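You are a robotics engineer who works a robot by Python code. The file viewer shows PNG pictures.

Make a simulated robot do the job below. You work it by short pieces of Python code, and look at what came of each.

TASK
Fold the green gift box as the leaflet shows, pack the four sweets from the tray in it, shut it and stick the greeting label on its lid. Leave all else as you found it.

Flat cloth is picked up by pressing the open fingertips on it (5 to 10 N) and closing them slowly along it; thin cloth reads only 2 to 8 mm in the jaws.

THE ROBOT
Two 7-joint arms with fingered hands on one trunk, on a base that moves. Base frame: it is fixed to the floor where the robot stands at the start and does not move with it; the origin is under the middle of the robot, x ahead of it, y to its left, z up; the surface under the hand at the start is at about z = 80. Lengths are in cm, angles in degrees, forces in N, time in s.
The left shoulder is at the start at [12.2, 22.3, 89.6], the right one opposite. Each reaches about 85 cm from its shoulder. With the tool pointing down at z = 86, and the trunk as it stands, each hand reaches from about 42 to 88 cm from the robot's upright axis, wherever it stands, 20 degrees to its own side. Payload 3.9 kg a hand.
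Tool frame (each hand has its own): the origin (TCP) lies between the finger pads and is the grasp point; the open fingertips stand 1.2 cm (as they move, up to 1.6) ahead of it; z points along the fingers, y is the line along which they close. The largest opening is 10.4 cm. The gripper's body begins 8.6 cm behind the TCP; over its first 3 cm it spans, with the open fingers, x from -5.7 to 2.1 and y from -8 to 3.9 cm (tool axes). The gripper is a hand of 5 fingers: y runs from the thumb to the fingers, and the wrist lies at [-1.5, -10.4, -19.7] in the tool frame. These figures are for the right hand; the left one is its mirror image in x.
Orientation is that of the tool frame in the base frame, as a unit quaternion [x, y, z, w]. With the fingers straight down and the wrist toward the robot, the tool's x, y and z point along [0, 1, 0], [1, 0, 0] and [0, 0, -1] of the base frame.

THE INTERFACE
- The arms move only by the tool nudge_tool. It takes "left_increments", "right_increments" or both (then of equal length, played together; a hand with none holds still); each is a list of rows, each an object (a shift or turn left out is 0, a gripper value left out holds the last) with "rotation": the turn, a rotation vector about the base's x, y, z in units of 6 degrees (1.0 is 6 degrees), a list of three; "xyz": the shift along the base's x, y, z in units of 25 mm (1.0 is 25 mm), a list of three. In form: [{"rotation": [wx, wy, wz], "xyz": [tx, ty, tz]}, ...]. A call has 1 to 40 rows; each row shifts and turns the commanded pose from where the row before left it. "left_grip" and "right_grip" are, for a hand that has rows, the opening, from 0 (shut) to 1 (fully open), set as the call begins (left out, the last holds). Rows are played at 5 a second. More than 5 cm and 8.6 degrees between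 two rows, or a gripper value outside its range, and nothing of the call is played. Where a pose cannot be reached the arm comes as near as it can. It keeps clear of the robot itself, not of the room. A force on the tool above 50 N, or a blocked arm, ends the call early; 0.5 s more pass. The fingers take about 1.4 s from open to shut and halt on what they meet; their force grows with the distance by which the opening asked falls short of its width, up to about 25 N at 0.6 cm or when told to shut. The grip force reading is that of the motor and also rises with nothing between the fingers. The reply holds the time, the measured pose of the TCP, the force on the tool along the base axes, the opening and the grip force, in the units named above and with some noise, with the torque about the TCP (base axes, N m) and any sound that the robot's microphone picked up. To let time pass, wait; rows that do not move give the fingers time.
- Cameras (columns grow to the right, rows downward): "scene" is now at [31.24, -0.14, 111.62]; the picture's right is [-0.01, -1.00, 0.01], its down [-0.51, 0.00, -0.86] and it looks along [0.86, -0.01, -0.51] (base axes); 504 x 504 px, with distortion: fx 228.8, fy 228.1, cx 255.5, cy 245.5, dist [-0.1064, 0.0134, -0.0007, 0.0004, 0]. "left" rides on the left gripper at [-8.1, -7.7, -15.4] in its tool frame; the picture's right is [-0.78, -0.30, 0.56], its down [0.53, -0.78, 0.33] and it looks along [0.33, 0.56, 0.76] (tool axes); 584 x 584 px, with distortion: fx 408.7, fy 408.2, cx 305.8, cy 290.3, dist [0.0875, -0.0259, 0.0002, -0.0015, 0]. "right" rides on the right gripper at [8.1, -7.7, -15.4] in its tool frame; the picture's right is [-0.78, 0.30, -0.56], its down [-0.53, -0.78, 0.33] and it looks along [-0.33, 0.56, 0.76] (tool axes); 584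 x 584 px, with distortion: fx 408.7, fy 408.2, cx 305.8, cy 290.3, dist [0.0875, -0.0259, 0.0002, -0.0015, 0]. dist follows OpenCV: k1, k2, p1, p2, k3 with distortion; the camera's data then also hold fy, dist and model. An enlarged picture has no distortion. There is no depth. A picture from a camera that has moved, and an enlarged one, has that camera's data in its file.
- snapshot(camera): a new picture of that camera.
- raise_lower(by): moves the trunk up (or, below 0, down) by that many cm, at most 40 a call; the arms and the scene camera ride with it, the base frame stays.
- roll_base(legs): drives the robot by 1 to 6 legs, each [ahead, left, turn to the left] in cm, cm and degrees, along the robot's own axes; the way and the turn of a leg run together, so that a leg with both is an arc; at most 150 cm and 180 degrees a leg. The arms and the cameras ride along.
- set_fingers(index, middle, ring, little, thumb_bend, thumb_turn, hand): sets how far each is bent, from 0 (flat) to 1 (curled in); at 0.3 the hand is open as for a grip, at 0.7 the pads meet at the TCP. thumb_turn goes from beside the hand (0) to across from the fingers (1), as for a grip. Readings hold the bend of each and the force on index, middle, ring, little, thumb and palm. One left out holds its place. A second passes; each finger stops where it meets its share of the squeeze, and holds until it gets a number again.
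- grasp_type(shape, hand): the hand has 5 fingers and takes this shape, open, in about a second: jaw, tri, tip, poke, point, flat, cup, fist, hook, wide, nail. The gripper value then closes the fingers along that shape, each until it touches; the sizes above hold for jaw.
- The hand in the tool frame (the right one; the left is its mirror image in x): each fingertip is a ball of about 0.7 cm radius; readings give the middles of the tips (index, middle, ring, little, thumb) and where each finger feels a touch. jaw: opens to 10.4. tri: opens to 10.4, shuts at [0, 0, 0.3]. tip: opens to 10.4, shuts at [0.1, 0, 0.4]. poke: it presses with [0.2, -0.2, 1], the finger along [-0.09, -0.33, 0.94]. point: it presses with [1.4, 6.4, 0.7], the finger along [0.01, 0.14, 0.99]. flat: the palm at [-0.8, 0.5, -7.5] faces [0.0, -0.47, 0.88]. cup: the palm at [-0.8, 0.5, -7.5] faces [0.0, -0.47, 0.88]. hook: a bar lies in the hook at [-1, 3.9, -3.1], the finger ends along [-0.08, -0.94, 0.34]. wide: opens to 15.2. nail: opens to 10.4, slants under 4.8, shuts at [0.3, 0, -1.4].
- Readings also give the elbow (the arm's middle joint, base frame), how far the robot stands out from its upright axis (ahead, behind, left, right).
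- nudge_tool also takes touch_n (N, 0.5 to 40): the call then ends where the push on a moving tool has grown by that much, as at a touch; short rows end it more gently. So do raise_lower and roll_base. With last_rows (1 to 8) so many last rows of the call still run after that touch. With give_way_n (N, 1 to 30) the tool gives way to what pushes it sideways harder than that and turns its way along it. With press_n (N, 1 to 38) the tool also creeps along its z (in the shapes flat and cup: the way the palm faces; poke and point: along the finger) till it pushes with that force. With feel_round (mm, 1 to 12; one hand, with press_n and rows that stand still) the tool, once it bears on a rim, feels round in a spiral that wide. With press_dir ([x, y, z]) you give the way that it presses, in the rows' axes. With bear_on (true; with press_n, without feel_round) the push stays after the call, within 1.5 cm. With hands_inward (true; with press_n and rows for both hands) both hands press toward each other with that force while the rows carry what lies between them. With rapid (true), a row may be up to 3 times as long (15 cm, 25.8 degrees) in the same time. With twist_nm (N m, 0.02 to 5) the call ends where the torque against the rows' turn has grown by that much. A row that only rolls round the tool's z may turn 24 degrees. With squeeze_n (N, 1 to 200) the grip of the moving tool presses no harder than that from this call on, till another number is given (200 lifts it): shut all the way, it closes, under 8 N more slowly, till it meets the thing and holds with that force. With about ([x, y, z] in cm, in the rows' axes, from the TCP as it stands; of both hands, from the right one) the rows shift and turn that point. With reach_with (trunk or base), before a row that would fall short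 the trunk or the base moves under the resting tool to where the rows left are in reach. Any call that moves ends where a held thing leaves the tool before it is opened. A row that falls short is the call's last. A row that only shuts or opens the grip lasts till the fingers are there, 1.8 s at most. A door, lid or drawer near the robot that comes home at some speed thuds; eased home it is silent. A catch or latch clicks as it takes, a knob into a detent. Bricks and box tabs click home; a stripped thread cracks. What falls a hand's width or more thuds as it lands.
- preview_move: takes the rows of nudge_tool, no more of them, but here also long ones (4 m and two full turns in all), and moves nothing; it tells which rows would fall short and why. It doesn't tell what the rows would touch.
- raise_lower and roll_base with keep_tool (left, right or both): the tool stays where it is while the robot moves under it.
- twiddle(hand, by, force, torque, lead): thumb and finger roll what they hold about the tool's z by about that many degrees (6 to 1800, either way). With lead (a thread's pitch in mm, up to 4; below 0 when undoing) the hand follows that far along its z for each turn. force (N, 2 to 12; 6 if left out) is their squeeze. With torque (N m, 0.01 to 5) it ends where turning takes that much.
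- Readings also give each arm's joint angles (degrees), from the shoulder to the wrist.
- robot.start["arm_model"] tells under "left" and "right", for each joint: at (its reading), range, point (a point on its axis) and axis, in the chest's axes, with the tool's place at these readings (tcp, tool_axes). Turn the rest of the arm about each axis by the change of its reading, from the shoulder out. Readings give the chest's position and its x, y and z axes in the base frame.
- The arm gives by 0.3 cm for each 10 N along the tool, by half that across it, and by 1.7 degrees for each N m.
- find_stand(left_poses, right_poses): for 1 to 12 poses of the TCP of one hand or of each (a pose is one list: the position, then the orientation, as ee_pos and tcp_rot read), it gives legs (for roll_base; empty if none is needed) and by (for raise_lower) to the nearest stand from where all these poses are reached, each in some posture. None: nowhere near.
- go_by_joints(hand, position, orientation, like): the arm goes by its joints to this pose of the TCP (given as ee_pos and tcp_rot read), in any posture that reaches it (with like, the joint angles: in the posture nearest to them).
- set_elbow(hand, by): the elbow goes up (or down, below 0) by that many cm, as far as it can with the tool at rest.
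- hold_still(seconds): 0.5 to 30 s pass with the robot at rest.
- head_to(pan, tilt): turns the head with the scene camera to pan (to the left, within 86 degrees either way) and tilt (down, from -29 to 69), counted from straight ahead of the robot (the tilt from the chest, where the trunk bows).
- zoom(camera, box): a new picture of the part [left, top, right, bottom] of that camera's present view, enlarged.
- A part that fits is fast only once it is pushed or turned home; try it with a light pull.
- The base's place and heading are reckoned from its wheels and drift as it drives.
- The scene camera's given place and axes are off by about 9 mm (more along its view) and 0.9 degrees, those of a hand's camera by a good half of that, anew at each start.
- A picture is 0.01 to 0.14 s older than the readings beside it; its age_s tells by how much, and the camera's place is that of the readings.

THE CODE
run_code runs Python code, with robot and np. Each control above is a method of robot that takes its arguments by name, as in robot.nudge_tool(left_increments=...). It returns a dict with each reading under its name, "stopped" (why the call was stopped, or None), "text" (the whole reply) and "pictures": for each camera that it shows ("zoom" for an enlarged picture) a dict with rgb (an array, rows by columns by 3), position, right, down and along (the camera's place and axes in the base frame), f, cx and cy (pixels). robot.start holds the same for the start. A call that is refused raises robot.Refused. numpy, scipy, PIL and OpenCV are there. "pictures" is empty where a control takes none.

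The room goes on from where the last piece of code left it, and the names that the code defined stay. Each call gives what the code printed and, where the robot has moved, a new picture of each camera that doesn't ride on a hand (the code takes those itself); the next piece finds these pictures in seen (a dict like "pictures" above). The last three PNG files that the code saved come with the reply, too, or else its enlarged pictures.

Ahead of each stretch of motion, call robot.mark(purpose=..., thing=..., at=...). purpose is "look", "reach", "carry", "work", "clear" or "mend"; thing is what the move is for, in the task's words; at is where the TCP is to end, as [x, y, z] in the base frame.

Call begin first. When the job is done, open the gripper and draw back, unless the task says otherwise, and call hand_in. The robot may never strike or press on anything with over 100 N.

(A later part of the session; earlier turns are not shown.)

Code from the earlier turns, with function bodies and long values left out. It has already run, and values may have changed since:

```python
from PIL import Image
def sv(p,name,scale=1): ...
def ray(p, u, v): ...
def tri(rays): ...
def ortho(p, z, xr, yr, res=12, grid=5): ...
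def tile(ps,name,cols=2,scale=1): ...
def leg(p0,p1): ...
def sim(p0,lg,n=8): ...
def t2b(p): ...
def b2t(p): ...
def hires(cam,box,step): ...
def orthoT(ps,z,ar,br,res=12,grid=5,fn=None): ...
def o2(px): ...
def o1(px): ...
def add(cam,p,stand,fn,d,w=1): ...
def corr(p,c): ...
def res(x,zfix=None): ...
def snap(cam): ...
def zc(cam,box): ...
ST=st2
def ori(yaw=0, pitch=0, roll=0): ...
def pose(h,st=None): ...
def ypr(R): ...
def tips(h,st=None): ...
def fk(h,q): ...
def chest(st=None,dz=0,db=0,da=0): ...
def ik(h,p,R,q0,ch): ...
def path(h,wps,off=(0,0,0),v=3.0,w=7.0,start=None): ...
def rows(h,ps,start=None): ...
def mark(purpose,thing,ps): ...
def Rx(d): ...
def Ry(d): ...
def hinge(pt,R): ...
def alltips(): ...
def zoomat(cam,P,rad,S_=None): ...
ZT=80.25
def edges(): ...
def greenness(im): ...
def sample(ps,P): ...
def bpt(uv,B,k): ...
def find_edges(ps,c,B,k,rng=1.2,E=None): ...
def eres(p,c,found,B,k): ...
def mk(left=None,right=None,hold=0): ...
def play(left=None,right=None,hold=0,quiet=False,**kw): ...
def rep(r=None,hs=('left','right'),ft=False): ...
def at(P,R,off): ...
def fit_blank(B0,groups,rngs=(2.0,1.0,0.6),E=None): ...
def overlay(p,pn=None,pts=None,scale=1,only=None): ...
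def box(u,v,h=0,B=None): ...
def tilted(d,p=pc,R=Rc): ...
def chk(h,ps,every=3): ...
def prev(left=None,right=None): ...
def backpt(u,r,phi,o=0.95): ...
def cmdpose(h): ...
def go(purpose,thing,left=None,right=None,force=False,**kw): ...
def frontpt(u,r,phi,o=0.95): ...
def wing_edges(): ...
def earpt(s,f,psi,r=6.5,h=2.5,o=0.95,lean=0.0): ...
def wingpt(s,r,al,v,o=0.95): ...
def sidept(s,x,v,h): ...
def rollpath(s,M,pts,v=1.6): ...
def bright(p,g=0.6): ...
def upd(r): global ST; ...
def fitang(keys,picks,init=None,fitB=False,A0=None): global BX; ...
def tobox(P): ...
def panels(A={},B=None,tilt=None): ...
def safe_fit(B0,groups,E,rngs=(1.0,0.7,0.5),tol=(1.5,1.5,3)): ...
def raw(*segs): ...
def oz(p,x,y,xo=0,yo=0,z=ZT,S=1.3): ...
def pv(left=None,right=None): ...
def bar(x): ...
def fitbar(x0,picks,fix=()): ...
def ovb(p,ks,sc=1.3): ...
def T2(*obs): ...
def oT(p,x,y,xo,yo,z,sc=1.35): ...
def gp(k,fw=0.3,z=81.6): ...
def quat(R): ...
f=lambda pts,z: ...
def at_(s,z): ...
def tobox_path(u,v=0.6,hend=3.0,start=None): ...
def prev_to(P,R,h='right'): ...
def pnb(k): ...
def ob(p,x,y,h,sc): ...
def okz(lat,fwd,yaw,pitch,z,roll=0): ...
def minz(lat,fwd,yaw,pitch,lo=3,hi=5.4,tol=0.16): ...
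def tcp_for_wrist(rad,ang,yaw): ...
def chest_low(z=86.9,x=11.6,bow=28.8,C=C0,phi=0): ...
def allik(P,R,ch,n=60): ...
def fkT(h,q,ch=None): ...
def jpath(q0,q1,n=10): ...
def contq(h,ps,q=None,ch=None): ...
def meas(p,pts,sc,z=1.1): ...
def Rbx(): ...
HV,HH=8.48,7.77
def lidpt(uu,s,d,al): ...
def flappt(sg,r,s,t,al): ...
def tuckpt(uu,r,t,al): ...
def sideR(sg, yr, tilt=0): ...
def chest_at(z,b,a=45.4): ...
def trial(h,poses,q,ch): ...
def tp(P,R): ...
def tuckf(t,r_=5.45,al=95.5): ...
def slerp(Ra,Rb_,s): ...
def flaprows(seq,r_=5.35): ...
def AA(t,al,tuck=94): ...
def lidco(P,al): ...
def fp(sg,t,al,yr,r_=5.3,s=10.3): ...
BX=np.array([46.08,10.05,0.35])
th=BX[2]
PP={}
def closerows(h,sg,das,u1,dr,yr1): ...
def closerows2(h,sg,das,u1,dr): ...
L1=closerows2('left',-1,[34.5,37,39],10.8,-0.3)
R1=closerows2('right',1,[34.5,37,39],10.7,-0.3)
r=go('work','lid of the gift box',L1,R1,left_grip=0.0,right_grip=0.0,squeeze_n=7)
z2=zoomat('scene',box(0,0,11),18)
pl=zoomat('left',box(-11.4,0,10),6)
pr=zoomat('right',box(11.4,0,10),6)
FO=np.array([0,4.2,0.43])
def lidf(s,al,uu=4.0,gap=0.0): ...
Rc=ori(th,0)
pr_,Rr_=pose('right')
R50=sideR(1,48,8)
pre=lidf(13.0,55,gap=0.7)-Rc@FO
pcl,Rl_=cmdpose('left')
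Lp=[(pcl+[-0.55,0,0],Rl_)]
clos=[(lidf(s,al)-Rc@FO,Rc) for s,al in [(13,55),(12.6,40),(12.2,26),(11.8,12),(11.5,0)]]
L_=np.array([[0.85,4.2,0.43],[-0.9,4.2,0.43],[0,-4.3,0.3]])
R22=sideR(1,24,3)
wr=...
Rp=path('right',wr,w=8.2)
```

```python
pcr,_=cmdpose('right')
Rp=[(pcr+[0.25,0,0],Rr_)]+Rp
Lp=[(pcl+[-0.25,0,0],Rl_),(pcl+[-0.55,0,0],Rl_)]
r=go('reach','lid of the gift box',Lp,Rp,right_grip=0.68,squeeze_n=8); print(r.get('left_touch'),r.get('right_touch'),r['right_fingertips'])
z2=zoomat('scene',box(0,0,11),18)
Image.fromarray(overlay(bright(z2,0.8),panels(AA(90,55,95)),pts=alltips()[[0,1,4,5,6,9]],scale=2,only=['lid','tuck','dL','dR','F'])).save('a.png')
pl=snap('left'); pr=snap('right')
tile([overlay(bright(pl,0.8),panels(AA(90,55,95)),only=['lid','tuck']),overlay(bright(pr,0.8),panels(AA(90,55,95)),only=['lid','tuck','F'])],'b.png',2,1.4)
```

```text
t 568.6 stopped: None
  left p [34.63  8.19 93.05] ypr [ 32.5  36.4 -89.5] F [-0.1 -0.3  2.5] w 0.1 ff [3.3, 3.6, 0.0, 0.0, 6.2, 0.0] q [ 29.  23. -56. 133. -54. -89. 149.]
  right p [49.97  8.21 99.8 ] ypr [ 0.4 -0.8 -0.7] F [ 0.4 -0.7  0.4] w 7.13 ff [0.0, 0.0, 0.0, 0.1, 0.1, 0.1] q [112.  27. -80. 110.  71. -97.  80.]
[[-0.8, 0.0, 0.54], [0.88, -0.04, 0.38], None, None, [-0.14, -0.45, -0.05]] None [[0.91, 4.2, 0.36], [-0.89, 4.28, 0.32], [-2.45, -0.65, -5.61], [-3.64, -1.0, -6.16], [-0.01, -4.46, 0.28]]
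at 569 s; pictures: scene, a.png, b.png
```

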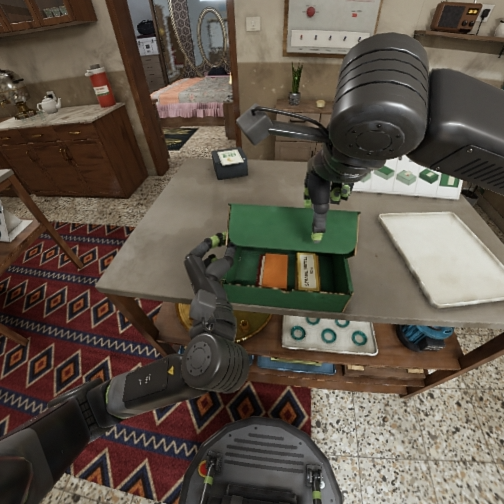

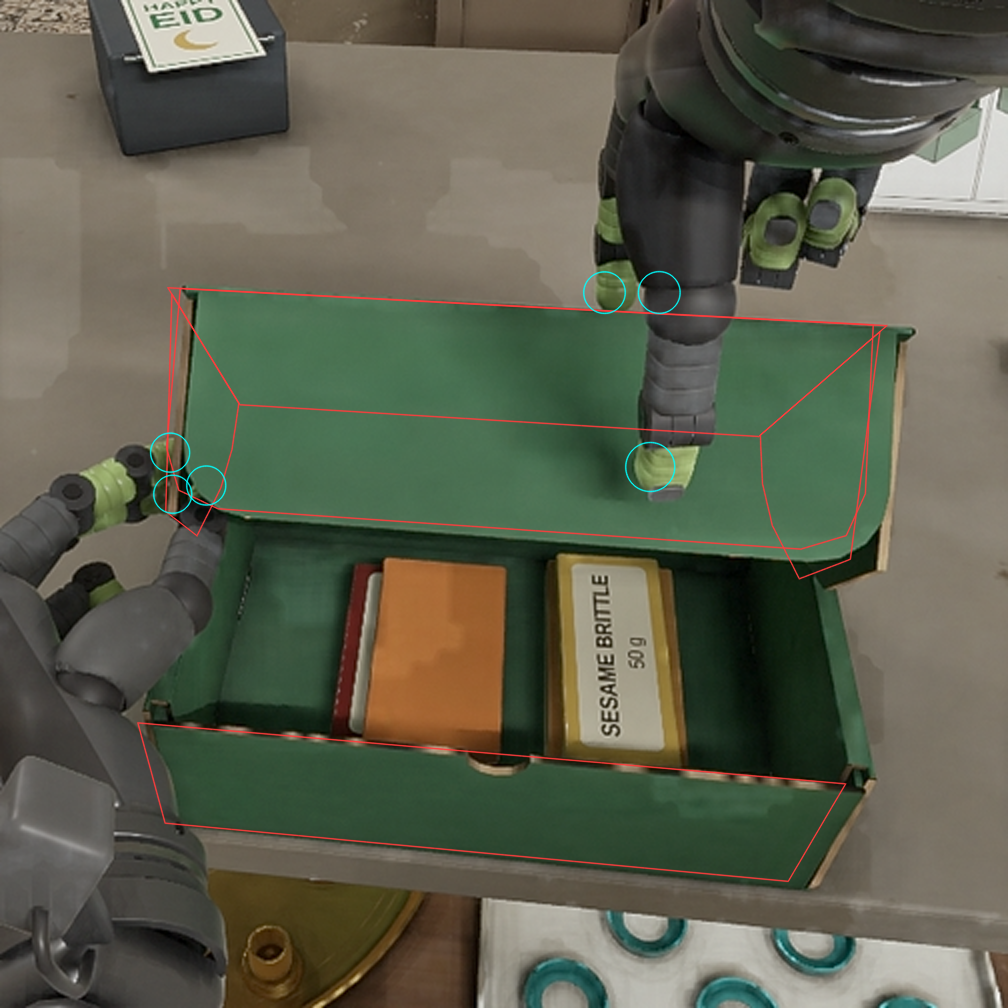

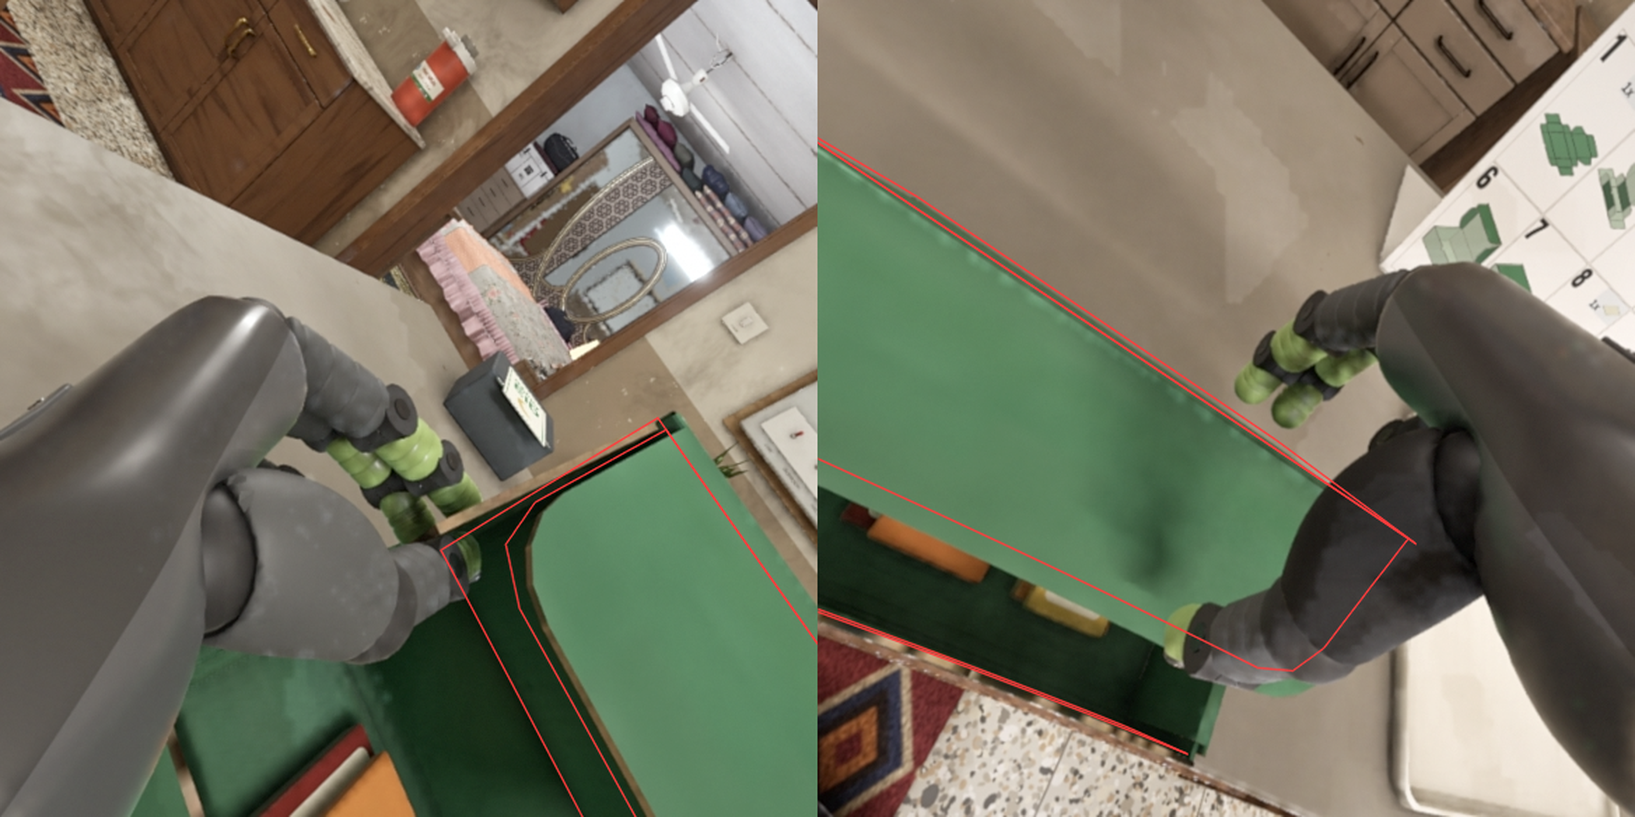

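```python
z2_=z2
A_=fitang([],[(z2_,2,0,0,'F',3,(151,724)),(z2_,2,0,0,'F',2,(865,790)),(z2_,2,0,0,'F',1,(808,888))],fitB=True,A0=AA(90,55)); th=BX[2]
z3=zoomat('scene',box(11.5,0,9),5)
tile([bright(z3,0.7),overlay(bright(z3,0.7),panels(dict(AA(90,54.5,95),dR=83)),only=['dR','tuck'])],'a.png',2,1.6)
```

```text
{} [46.75  9.93 -0.1 ] res [3. 1. 3.]
at 569 s; pictures: a.png
```

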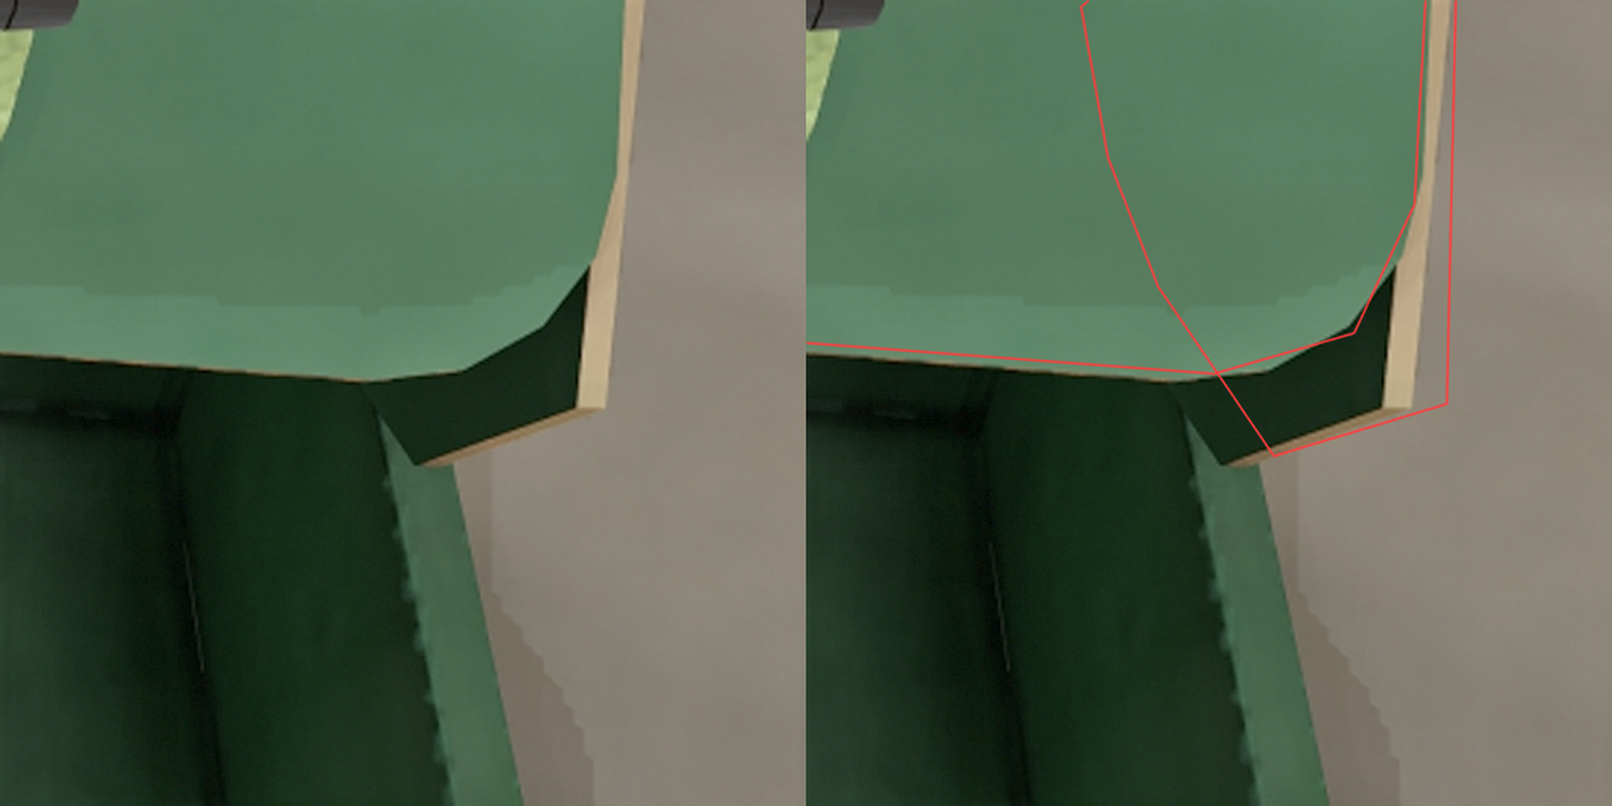

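```python
FO=np.array(ST['right_fingertips'][:2]).mean(0); Rc=ori(th,0)
uu=3.5
mark('work','lid of the gift box',lidf(13,55,uu)-Rc@FO)
r=go('work','lid of the gift box',None,[(lidf(13,56,uu)-Rc@FO,Rc),(lidf(12.9,54.3,uu)-Rc@FO,Rc)]); print(r.get('right_touch'))
pl_,Rl_=pose('left'); pcl,_=cmdpose('left'); print(tobox(pl_))
RLw=ori(0,55); R24=sideR(-1,26,3)
wl=[(pl_+[-0.1,0,-0.1],Rl_,1.0),(pl_+[-0.1,-0.05,-0.15],sideR(-1,66),1.0),(box(-12.1,-2.4,12.4),sideR(-1,58.5),1.2),(box(-12.5,-2.6,12.3),sideR(-1,51),1.2),(box(-13.0,-2.7,12.2),sideR(-1,43.5),1.2),(box(-14,-2.7,12.2),sideR(-1,36),1.4),(box(-18.5,-1.5,13.2),R24,2.2),(box(-23,6,15),slerp(R24,RLw,0.4),2.6),((24,30,97),RLw,2.8)]
Lp=path('left',wl,w=8.2)
Rp=[(lidf(12.9,54.3,uu)-Rc@FO,Rc)]*8+[(lidf(np.interp(al,[0,54],[11.5,12.9]),al,uu)-Rc@FO,Rc) for al in (51,47,43,39,35,32,29.5)]
print(len(Lp)); pv(Lp,Rp); chk('left',Lp)
```

```text
t 569.3 stopped: None
  right p [50.11  7.29 99.36] ypr [-0.3  0.3 -0.2] F [-0.3  0.2  0.6] w 7.12 ff [0.3, 0.3, 0.0, 0.0, 0.0, 0.1] q [112.  28. -80. 114.  70. -98.  83.]
[[0.85, 3.7, 0.67], [-0.89, 3.71, 0.75], None, None, None]
[-12.12  -1.76  12.8 ]
21
['every row is in reach']
   0 [ 22.  17. -48. 133. -56. -82. 142.] 0.0 elb [ 15. -26.  75.] wr [ 37. -14.  92.]
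   3 [ 14.  27. -35. 139. -36. -59. 140.] 0.0 elb [  9. -31.  76.] wr [ 30. -15.  91.]
   6 [ 10.  46. -21. 136.  -6. -34. 138.] 0.0 elb [  0. -32.  82.] wr [ 20. -12.  92.]
   9 [ 16.  60. -19. 131.  11. -25. 130.] 0.0 elb [ -5. -31.  89.] wr [15. -8. 94.]
   12 [ 31.  62. -27. 126.  13. -33. 114.] 0.0 elb [ -5. -27.  91.] wr [14. -5. 98.]
   15 [ 46.  56. -37. 119.   9. -43.  94.] 0.0 elb [ -3. -22.  91.] wr [ 17.  -1. 100.]
   18 [ 58.  47. -46. 109.  -2. -48.  78.] 0.0 elb [  0. -17.  91.] wr [ 20.   4. 100.]
   20 [ 63.  42. -52. 101. -10. -48.  69.] 0.0 elb [  2. -13.  92.] wr [ 22.   8. 100.]
at 569 s; pictures: scene
```

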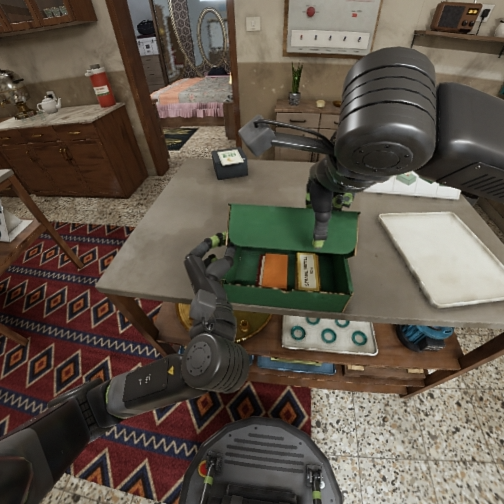

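```python
def lp(al): return (lidf(np.interp(al,[0,54],[11.5,12.9]),al,np.interp(al,[15,54],[0.6,3.5]))-Rc@FO,Rc)
Rp=[(lidf(12.9,54.0,uu)-Rc@FO,Rc)]*8+[lp(al) for al in (51,47,43,39,35,32,29.5)]
a,n=mk(Lp,Rp); mark('work','lid of the gift box',Rp)
r=play(Lp,Rp,left_grip=0.6); print(r.get('right_touch'))
z2=zoomat('scene',box(0,-2,9),17); pr=snap('right')
Image.fromarray(overlay(bright(z2,0.8),panels(AA(88,29.5,95)),pts=tips('right')[[0,1,4]],scale=2,only=['lid','tuck','F'])).save('a.png')
zr=zoomat('right',box(-5,-8,8),7); sv(bright(zr,0.8),'b.png',1.5)
```

```text
t 574.0 stopped: None
  left p [23.79 29.93 97.04] ypr [ 0.1 54.9 -0. ] F [ 0.9 -0.3  0.3] w 6.16 ff [0.1, 0.2, 0.0, 0.0, 0.0, 0.0] q [ 68.  45. -60. 101. -12. -49.  77.]
  right p [48.3   3.85 95.2 ] ypr [ 0.2 -0.   0.1] F [0.4 1.2 1.2] w 7.13 ff [0.1, 1.8, 0.0, 0.0, 0.1, 0.0] q [109.  26. -83. 121.  67. -98.  93.]
[None, [-0.87, 4.24, 1.27], None, None, None]
at 574 s; pictures: scene, a.png, b.png
```

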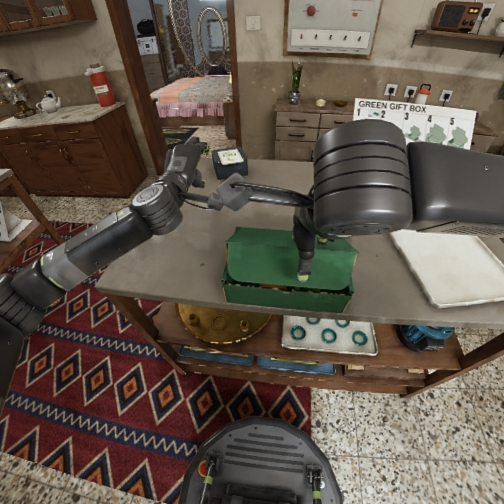

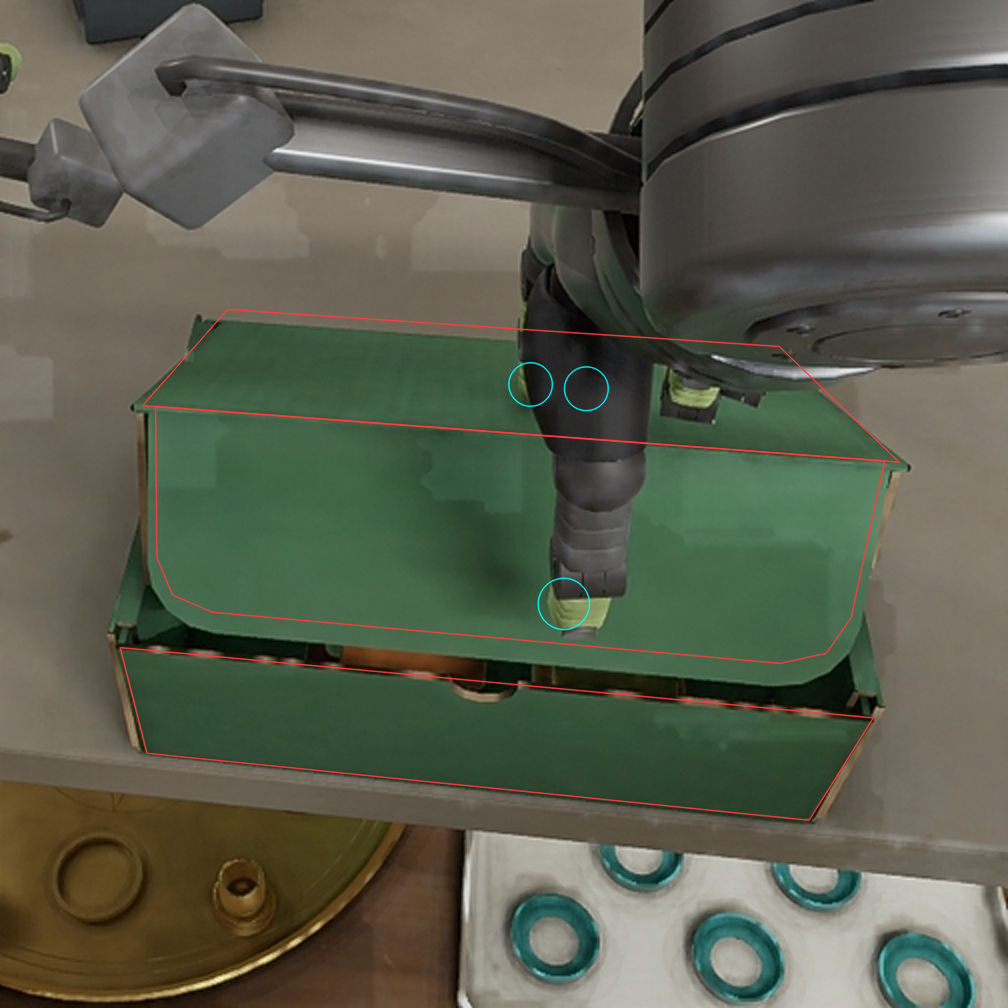

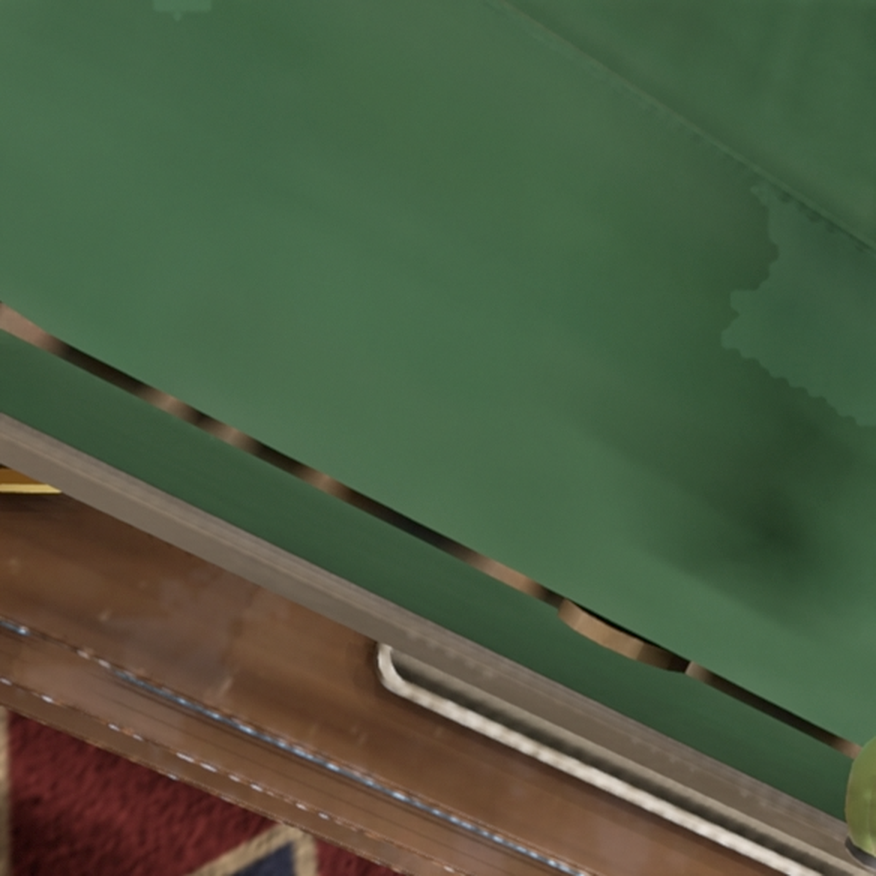

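```python
def edge_vh(obs):
    A=[];b=[]
    for p,sc,x,y in obs:
        o,d=ray(p,(x+.5)/sc-.5,(y+.5)/sc-.5); o_=tobox(b2t(o)); d_=tobox(b2t(o+d))-o_
        n=np.array([d_[2],-d_[1]]); n/=np.linalg.norm(n); A.append(n); b.append(n@o_[1:])
    x=np.linalg.lstsq(np.array(A),np.array(b),rcond=None)[0]; return x.round(2),(np.array(A)@x-b).round(2)
print('tuck tip',edge_vh([(z2,2,215,632),(z2,2,800,684),(zr,1.5,0,300),(zr,1.5,860,745)]))
print('wall top outer',edge_vh([(z2,2,215,659),(z2,2,800,716),(zr,1.5,0,328),(zr,1.5,860,762)]))
print('crease',edge_vh([(z2,2,215,414),(z2,2,800,460),(zr,1.5,500,0),(zr,1.5,876,250)]))
print('bottom',edge_vh([(z2,2,215,762),(z2,2,800,820),(zr,1.5,0,413),(zr,1.5,860,848)]))
print(tobox(b2t(zr['position'])), [tobox(x).round(2) for x in tips('right')[[0,1,4]]])
```

```text
tuck tip (array([-8.96,  9.55]), array([-0.02,  0.02,  0.06, -0.06]))
wall top outer (array([-8.74,  7.58]), array([ 0.03, -0.03,  0.03, -0.03]))
crease (array([-5.42, 15.73]), array([ 0.03, -0.03,  0.03, -0.03]))
bottom (array([-8.39,  0.35]), array([-0.03,  0.02,  0.19, -0.19]))
[ -5.93 -14.13  30.  ] [array([ 0.68, -1.85, 14.54]), array([ 2.43, -1.91, 14.59]), array([  1.59, -10.54,  14.67])]
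at 574 s; pictures: none, as the robot has not moved
```

```python
HV,HH=8.1,7.8
TH=np.array(ST['right_fingertips'][4]); 
def handat(F,T,uu):
    d=np.array(F)-np.array(T); R=ori(th,np.degrees(np.arctan2(d[1],d[0]))); return box(uu,T[0],T[1])-R@TH,R
def rot_h(P,da):
    a=np.radians(da); d=np.array(P)-[HV,HH]; return np.array([HV,HH])+np.array([[np.cos(a),-np.sin(a)],[np.sin(a),np.cos(a)]])@d
F0=np.array([-1.88,14.56]); T0_=np.array([-10.54,14.67]); F1=np.array([1.25,12.72]); T1=np.array([-7.4,12.15])
Rp=[handat(F0+(F1-F0)*f,T0_+(T1-T0_)*f,1.55-0.6*f) for f in (0.3,0.6,0.85,1)]+[handat(rot_h(F1,da),rot_h(T1,da),0.9) for da in (2,4.5,7,9)]
r=go('work','tuck flap of the gift box',None,Rp); print(r.get('right_touch'),[tobox(x).round(2) for x in tips('right')[[0,1,4]]])
z2=zoomat('scene',box(0,-2,9),17); zr=zoomat('right',box(-5,-8,8),7)
sv(bright(z2,0.8),'a.png',2); sv(bright(zr,0.8),'b.png',1.5)
```

```text
t 576.2 stopped: None
  right p [47.4   6.38 91.37] ypr [ 0.2 13.2  0.3] F [-0.6 -1.2  2.9] w 7.1 ff [0.9, 1.6, 0.1, 0.0, 1.7, 0.0] q [105.  24. -92. 126.  47. -97. 100.]
[[0.74, 3.84, 0.86], [-0.81, 4.22, 1.13], None, None, [0.0, -3.78, 0.47]] [array([-0.16,  0.67, 11.67]), array([ 1.53,  0.74, 11.71]), array([ 0.69, -7.83,  9.83])]
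at 576 s; pictures: scene, a.png, b.png
```

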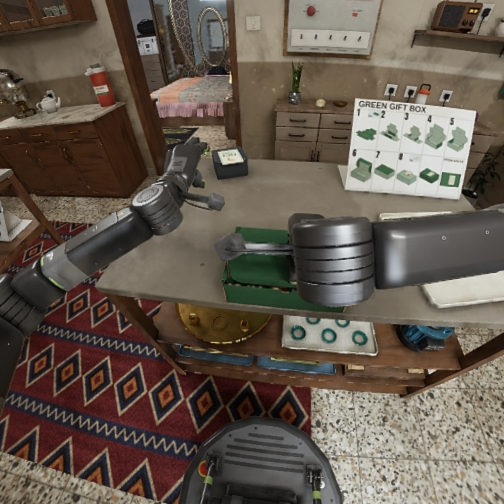

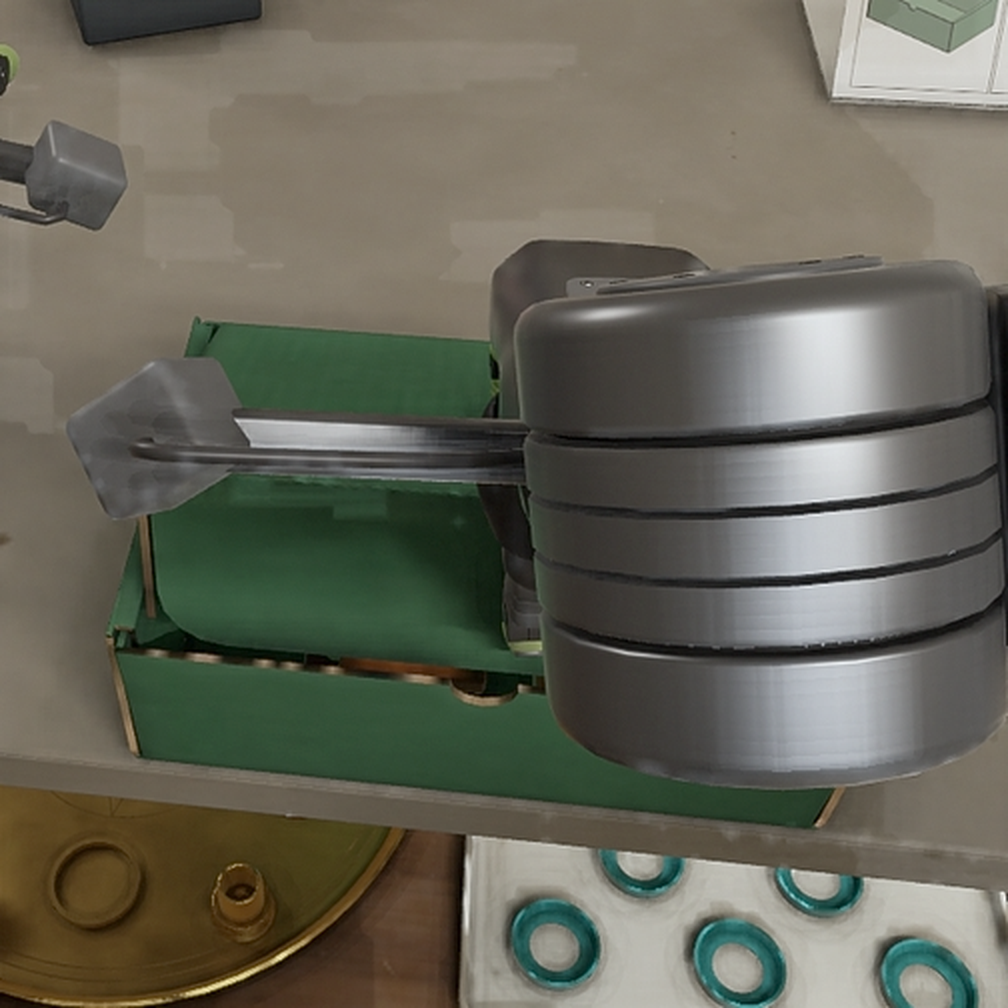

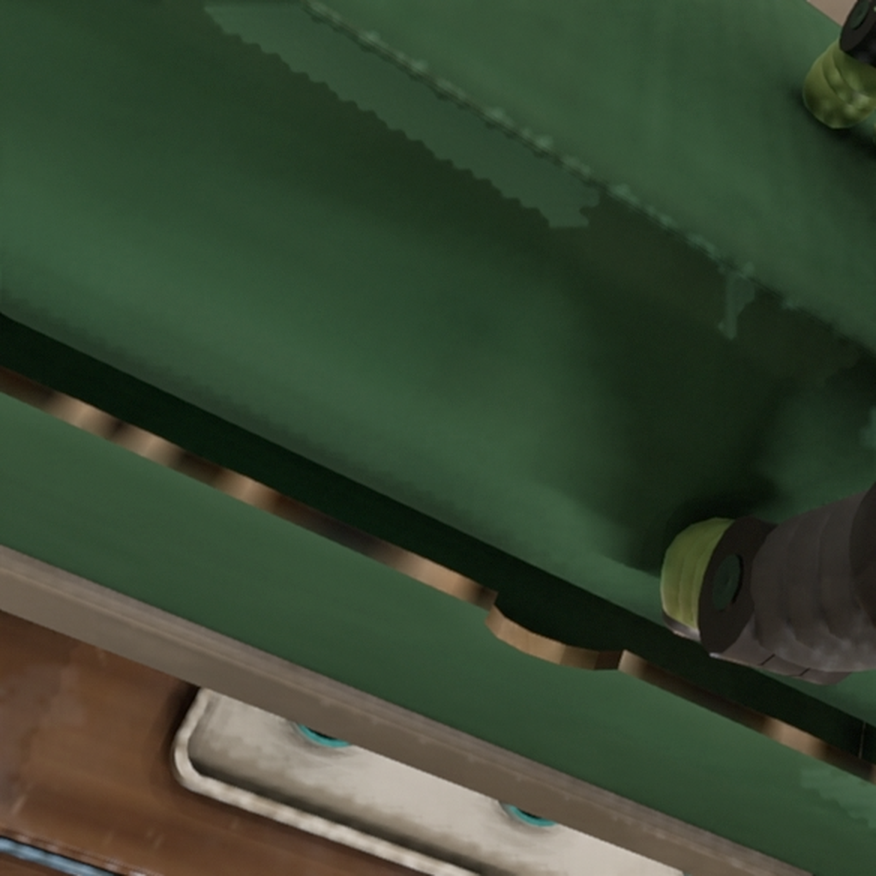

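```python
print('tuck tip',edge_vh([(z2,2,215,642),(z2,2,520,672),(zr,1.5,0,315),(zr,1.5,660,607)]))
print('wall top outer',edge_vh([(z2,2,215,663),(z2,2,440,682),(zr,1.5,0,388),(zr,1.5,480,607)]))
print('crease',edge_vh([(z2,2,260,477),(z2,2,460,491),(zr,1.5,300,0),(zr,1.5,876,345)]))
```

```text
tuck tip (array([-7.58,  7.08]), array([ 0.03, -0.03, -0.1 ,  0.11]))
wall top outer (array([-8.88,  7.91]), array([-0.03,  0.03,  0.03, -0.03]))
crease (array([-11.77,  20.41]), array([-0.03,  0.02, -0.01,  0.02]))
at 576 s; pictures: none, as the robot has not moved
```

```python
def hF(s,al,pt,uu=0.7):
    R=ori(th,pt); return lidpt(uu,s,-0.82,al)-R@FO,R
Rp=[hF(9.2,21,14.5),hF(10.3,20,16),hF(11.3,18,18),hF(11.5,14,20),hF(11.5,10,21),hF(11.5,6,21),hF(11.5,3,21)]
r=go('work','lid of the gift box',None,Rp); print(r.get('right_touch'),[tobox(x).round(2) for x in tips('right')[[0,1,4]]])
if not r['stopped']:
    r=upd(robot.nudge_tool(right_increments=raw(((0,0,-1.6),6)),touch_n=3.5)); rep(r,['right']); print(r.get('right_touch'),[tobox(x).round(2) for x in tips('right')[[0,1,4]]])
z2=zoomat('scene',box(0,0,6),17); pr=snap('right'); pl=snap('left')
sv(bright(z2,0.8),'a.png',2); tile([bright(pr,0.8),pl],'b.png',2,1.4)
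```

```text
t 578.2 stopped: None
  right p [47.44  2.48 88.57] ypr [-0.3 21.  -0.1] F [-0.5  2.5  2.4] w 7.24 ff [0.5, 2.6, 0.1, 0.0, 0.0, 0.1] q [ 114.   17. -108.  135.   41. -100.  121.]
[[0.92, 3.92, 0.99], [-0.82, 4.42, 1.21], None, None, None] [array([-0.23, -3.42,  9.4 ]), array([ 1.61, -3.28,  9.49]), array([  0.67, -11.34,   6.52])]
t 580.0 stopped: stopped in row 6 (right hand): the force on the tool changed by as much as was asked; the commanded pose now lies on the row's line, as far along as the tool got
  right p [47.37  2.54 87.47] ypr [-0.2 21.2 -0.2] F [-0.6 -0.5  1.1] w 7.1 ff [0.1, 1.1, 0.0, 0.0, 0.0, 0.0] q [ 112.   16. -109.  135.   39. -101.  122.]
[None, [-0.82, 3.96, 1.26], None, None, None] [array([-0.18, -3.35,  8.31]), array([ 1.51, -3.51,  8.35]), array([  0.61, -11.28,   5.4 ])]
at 580 s; pictures: scene, a.png, b.png
```

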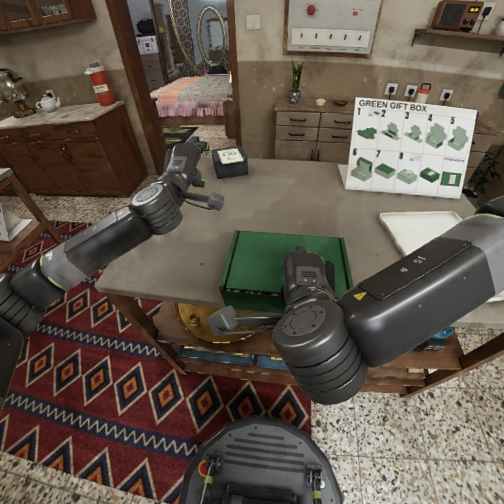

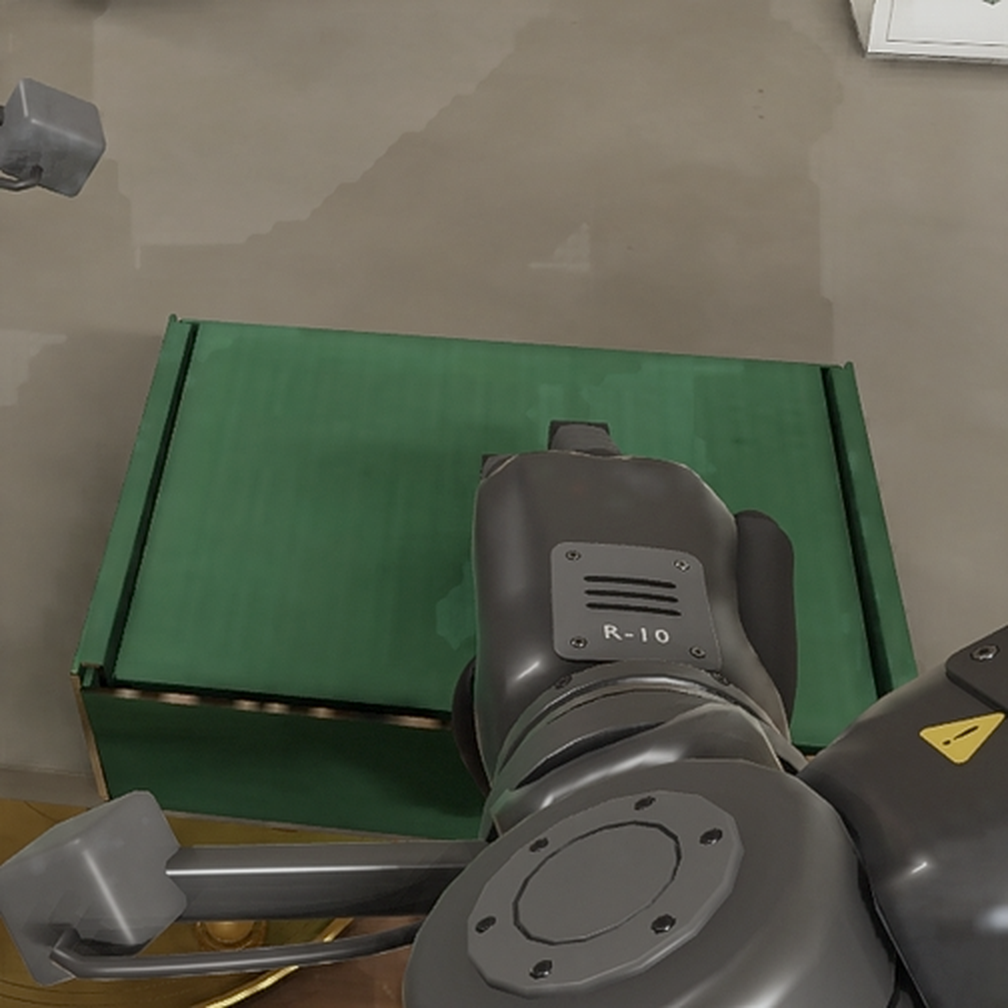

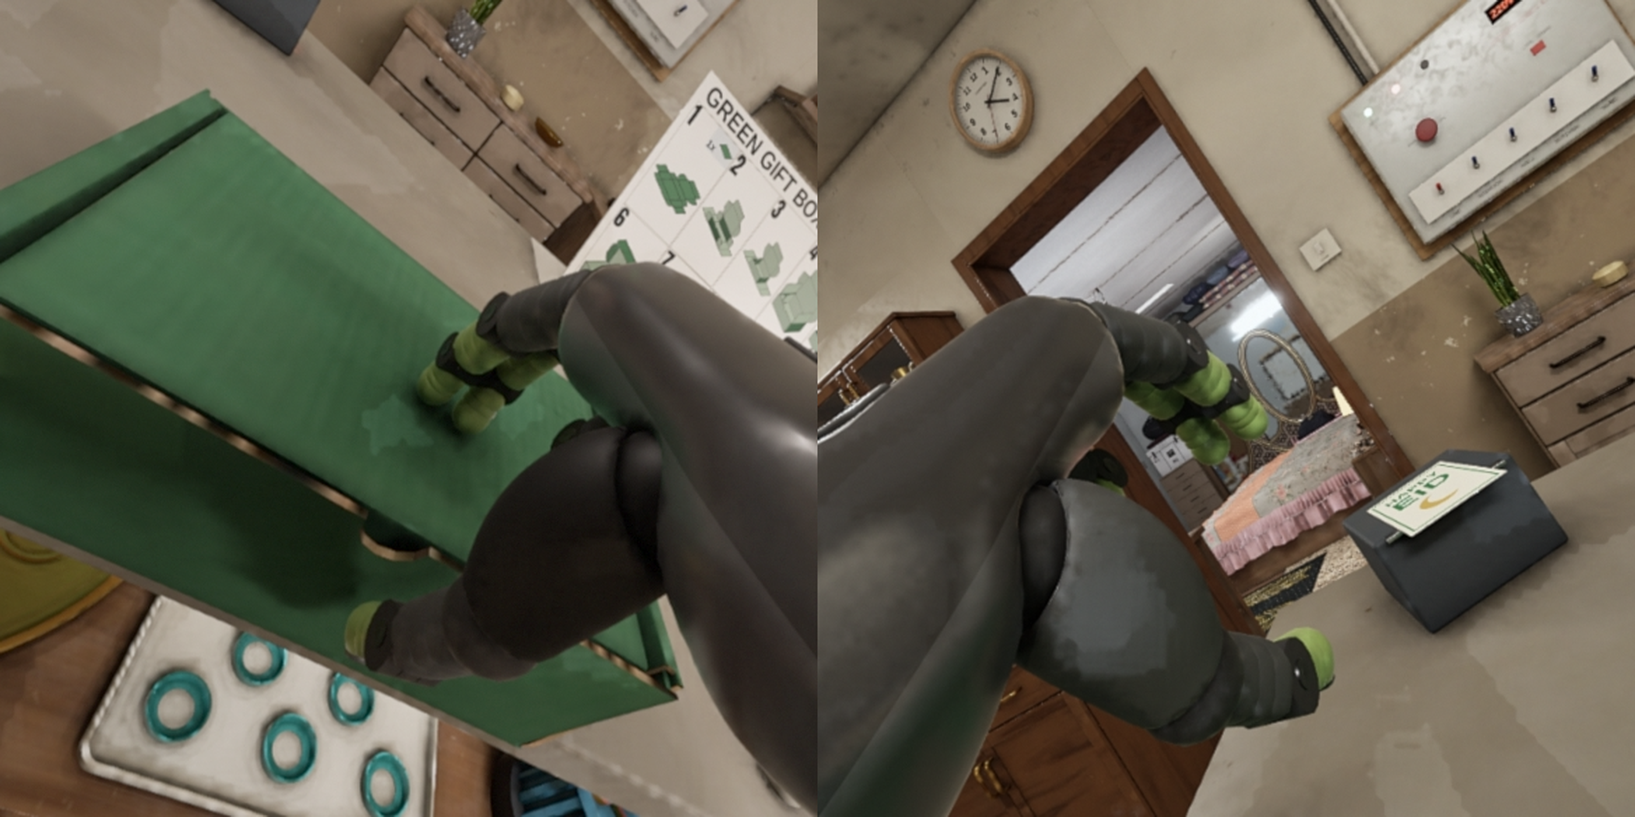

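```python
print('FL top',oT(z2,92,688,0,0,ZT+7.56,2),'BL',oT(z2,180,318,0,0,ZT+7.8,2),'BR',oT(z2,845,365,0,0,ZT+7.8,2))
p,R=pose('right')
mark('work','gift box',p+[0,8,0])
r=upd(robot.nudge_tool(right_increments=raw(((0,0.6,-0.05),1),((0,7.4,0),8)))); rep(r,['right']); print(r.get('right_touch'),tips('right')[[0,1,4]].round(2))
z2=zoomat('scene',[46.7,16,86],17); pr=snap('right')
sv(bright(z2,0.8),'a.png',2); sv(bright(pr,0.8),'b.png',1.4)
```

```text
FL top [34.8, 0.04] BL [34.57, 16.29] BR [58.91, 16.21]
t 582.4 stopped: None
  right p [47.47 10.22 87.4 ] ypr [-0.3 20.7 -0.1] F [-0.1 -2.8  4.5] w 7.1 ff [0.1, 3.7, 0.0, 0.0, 1.8, 0.0] q [ 112.   20. -111.  122.   36.  -87.  112.]
[None, [-0.91, 4.28, 1.19], None, None, [-0.04, -3.72, 0.51]] [[46.67 14.28 88.46]
 [48.35 14.4  88.53]
 [47.63  6.2  85.54]]
at 582 s; pictures: scene, a.png, b.png
```

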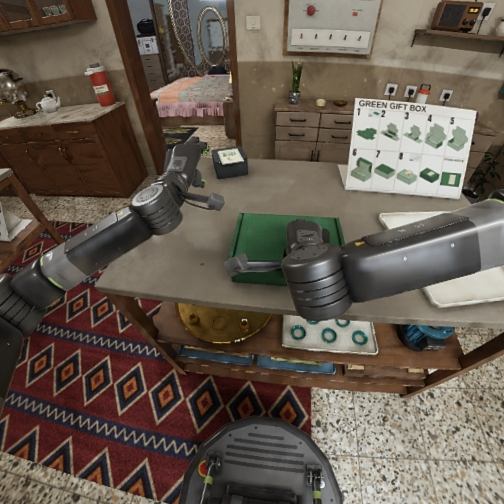

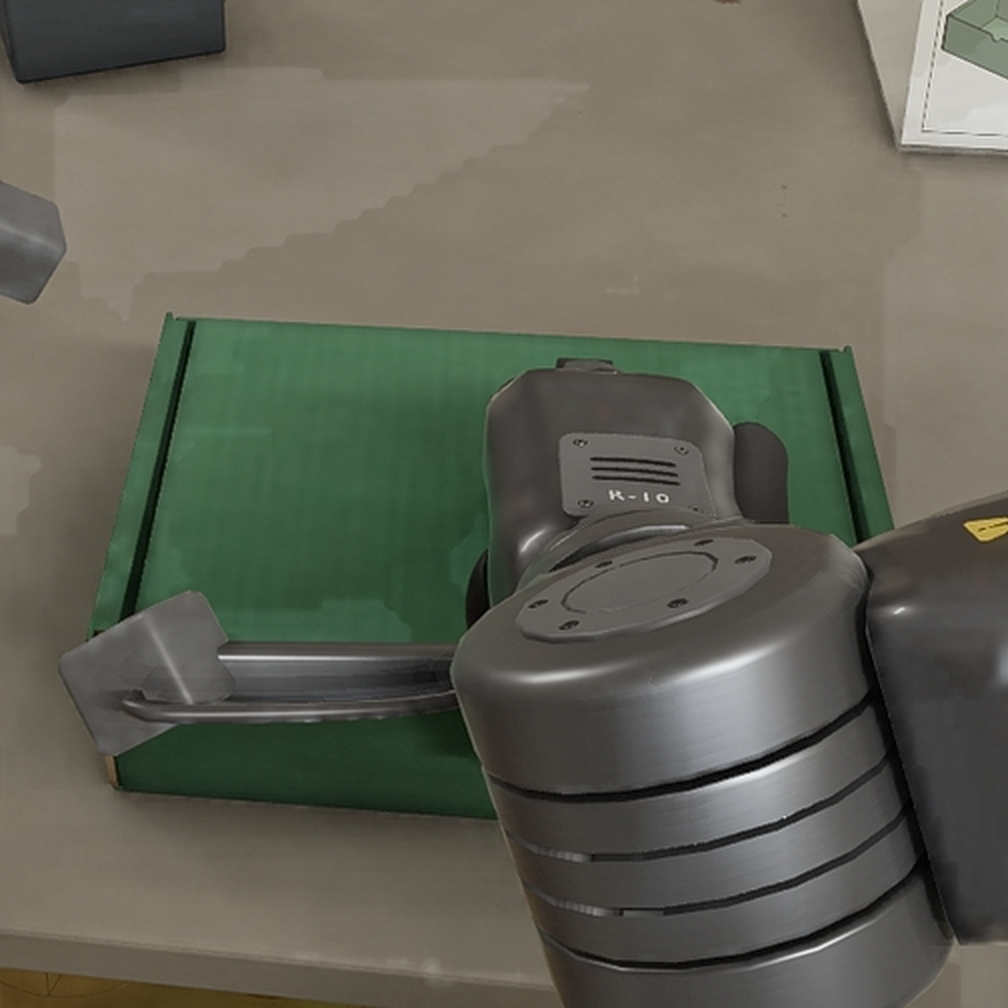

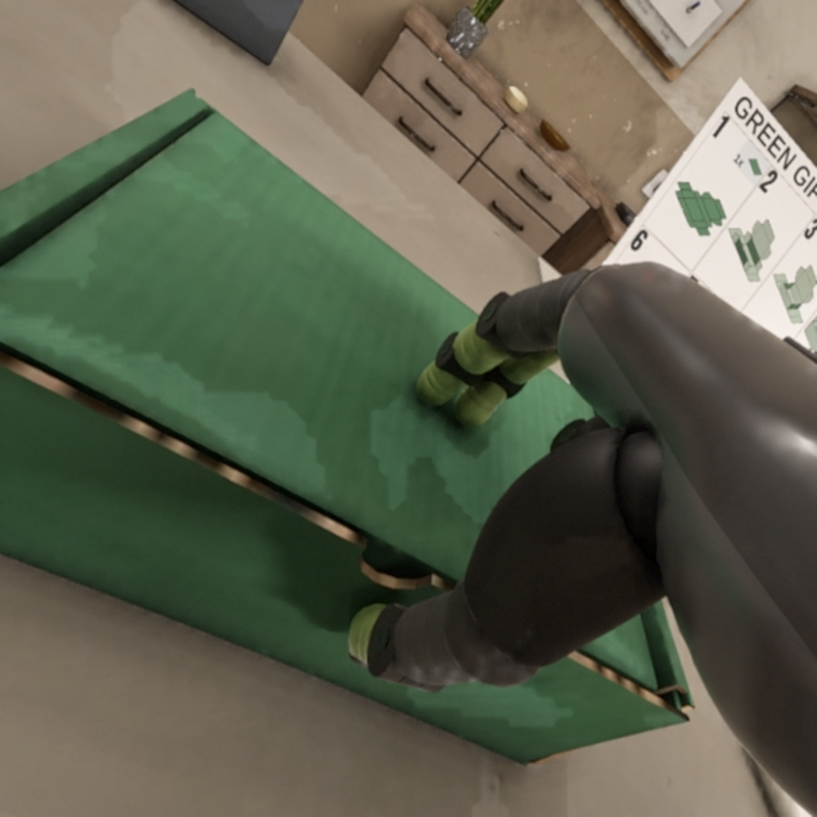

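```python
mark('reach','greeting label',[24,37,97])
r=upd(robot.roll_base(legs=[[7,0,0]],keep_tool='right')); rep(r); print(r['robot x, y, heading'],b2t(r['robot x, y, heading'][:2]+[0]),r.get('right_touch'))
zl=zoomat('left',[26,55,87],9); zs=zoomat('scene',[26,55,87],9)
sv(zl,'a.png',1.6); sv(zs,'b.png',1.8)
```

```text
t 585.0 stopped: None
  left p [23.86 37.27 96.75] ypr [-0.1 54.8 -0.1] F [ 0.   0.  -0.4] w 6.16 ff [0.0, 0.0, 0.0, 0.0, 0.1, 0.1] q [ 68.  47. -60. 106. -12. -52.  77.]
  right p [47.56 10.74 87.42] ypr [-0.7 20.8 -0. ] F [-0.5  1.9  4.2] w 7.07 ff [0.0, 4.2, 0.1, 0.1, 0.1, 0.0] q [ 112.   16. -109.  136.   38. -103.  123.]
[72.12, -70.52, 75.1] [ 45.76 -31.24   0.  ] [None, [-0.9, 4.29, 1.15], None, None, None]
at 585 s; pictures: scene, a.png, b.png
```

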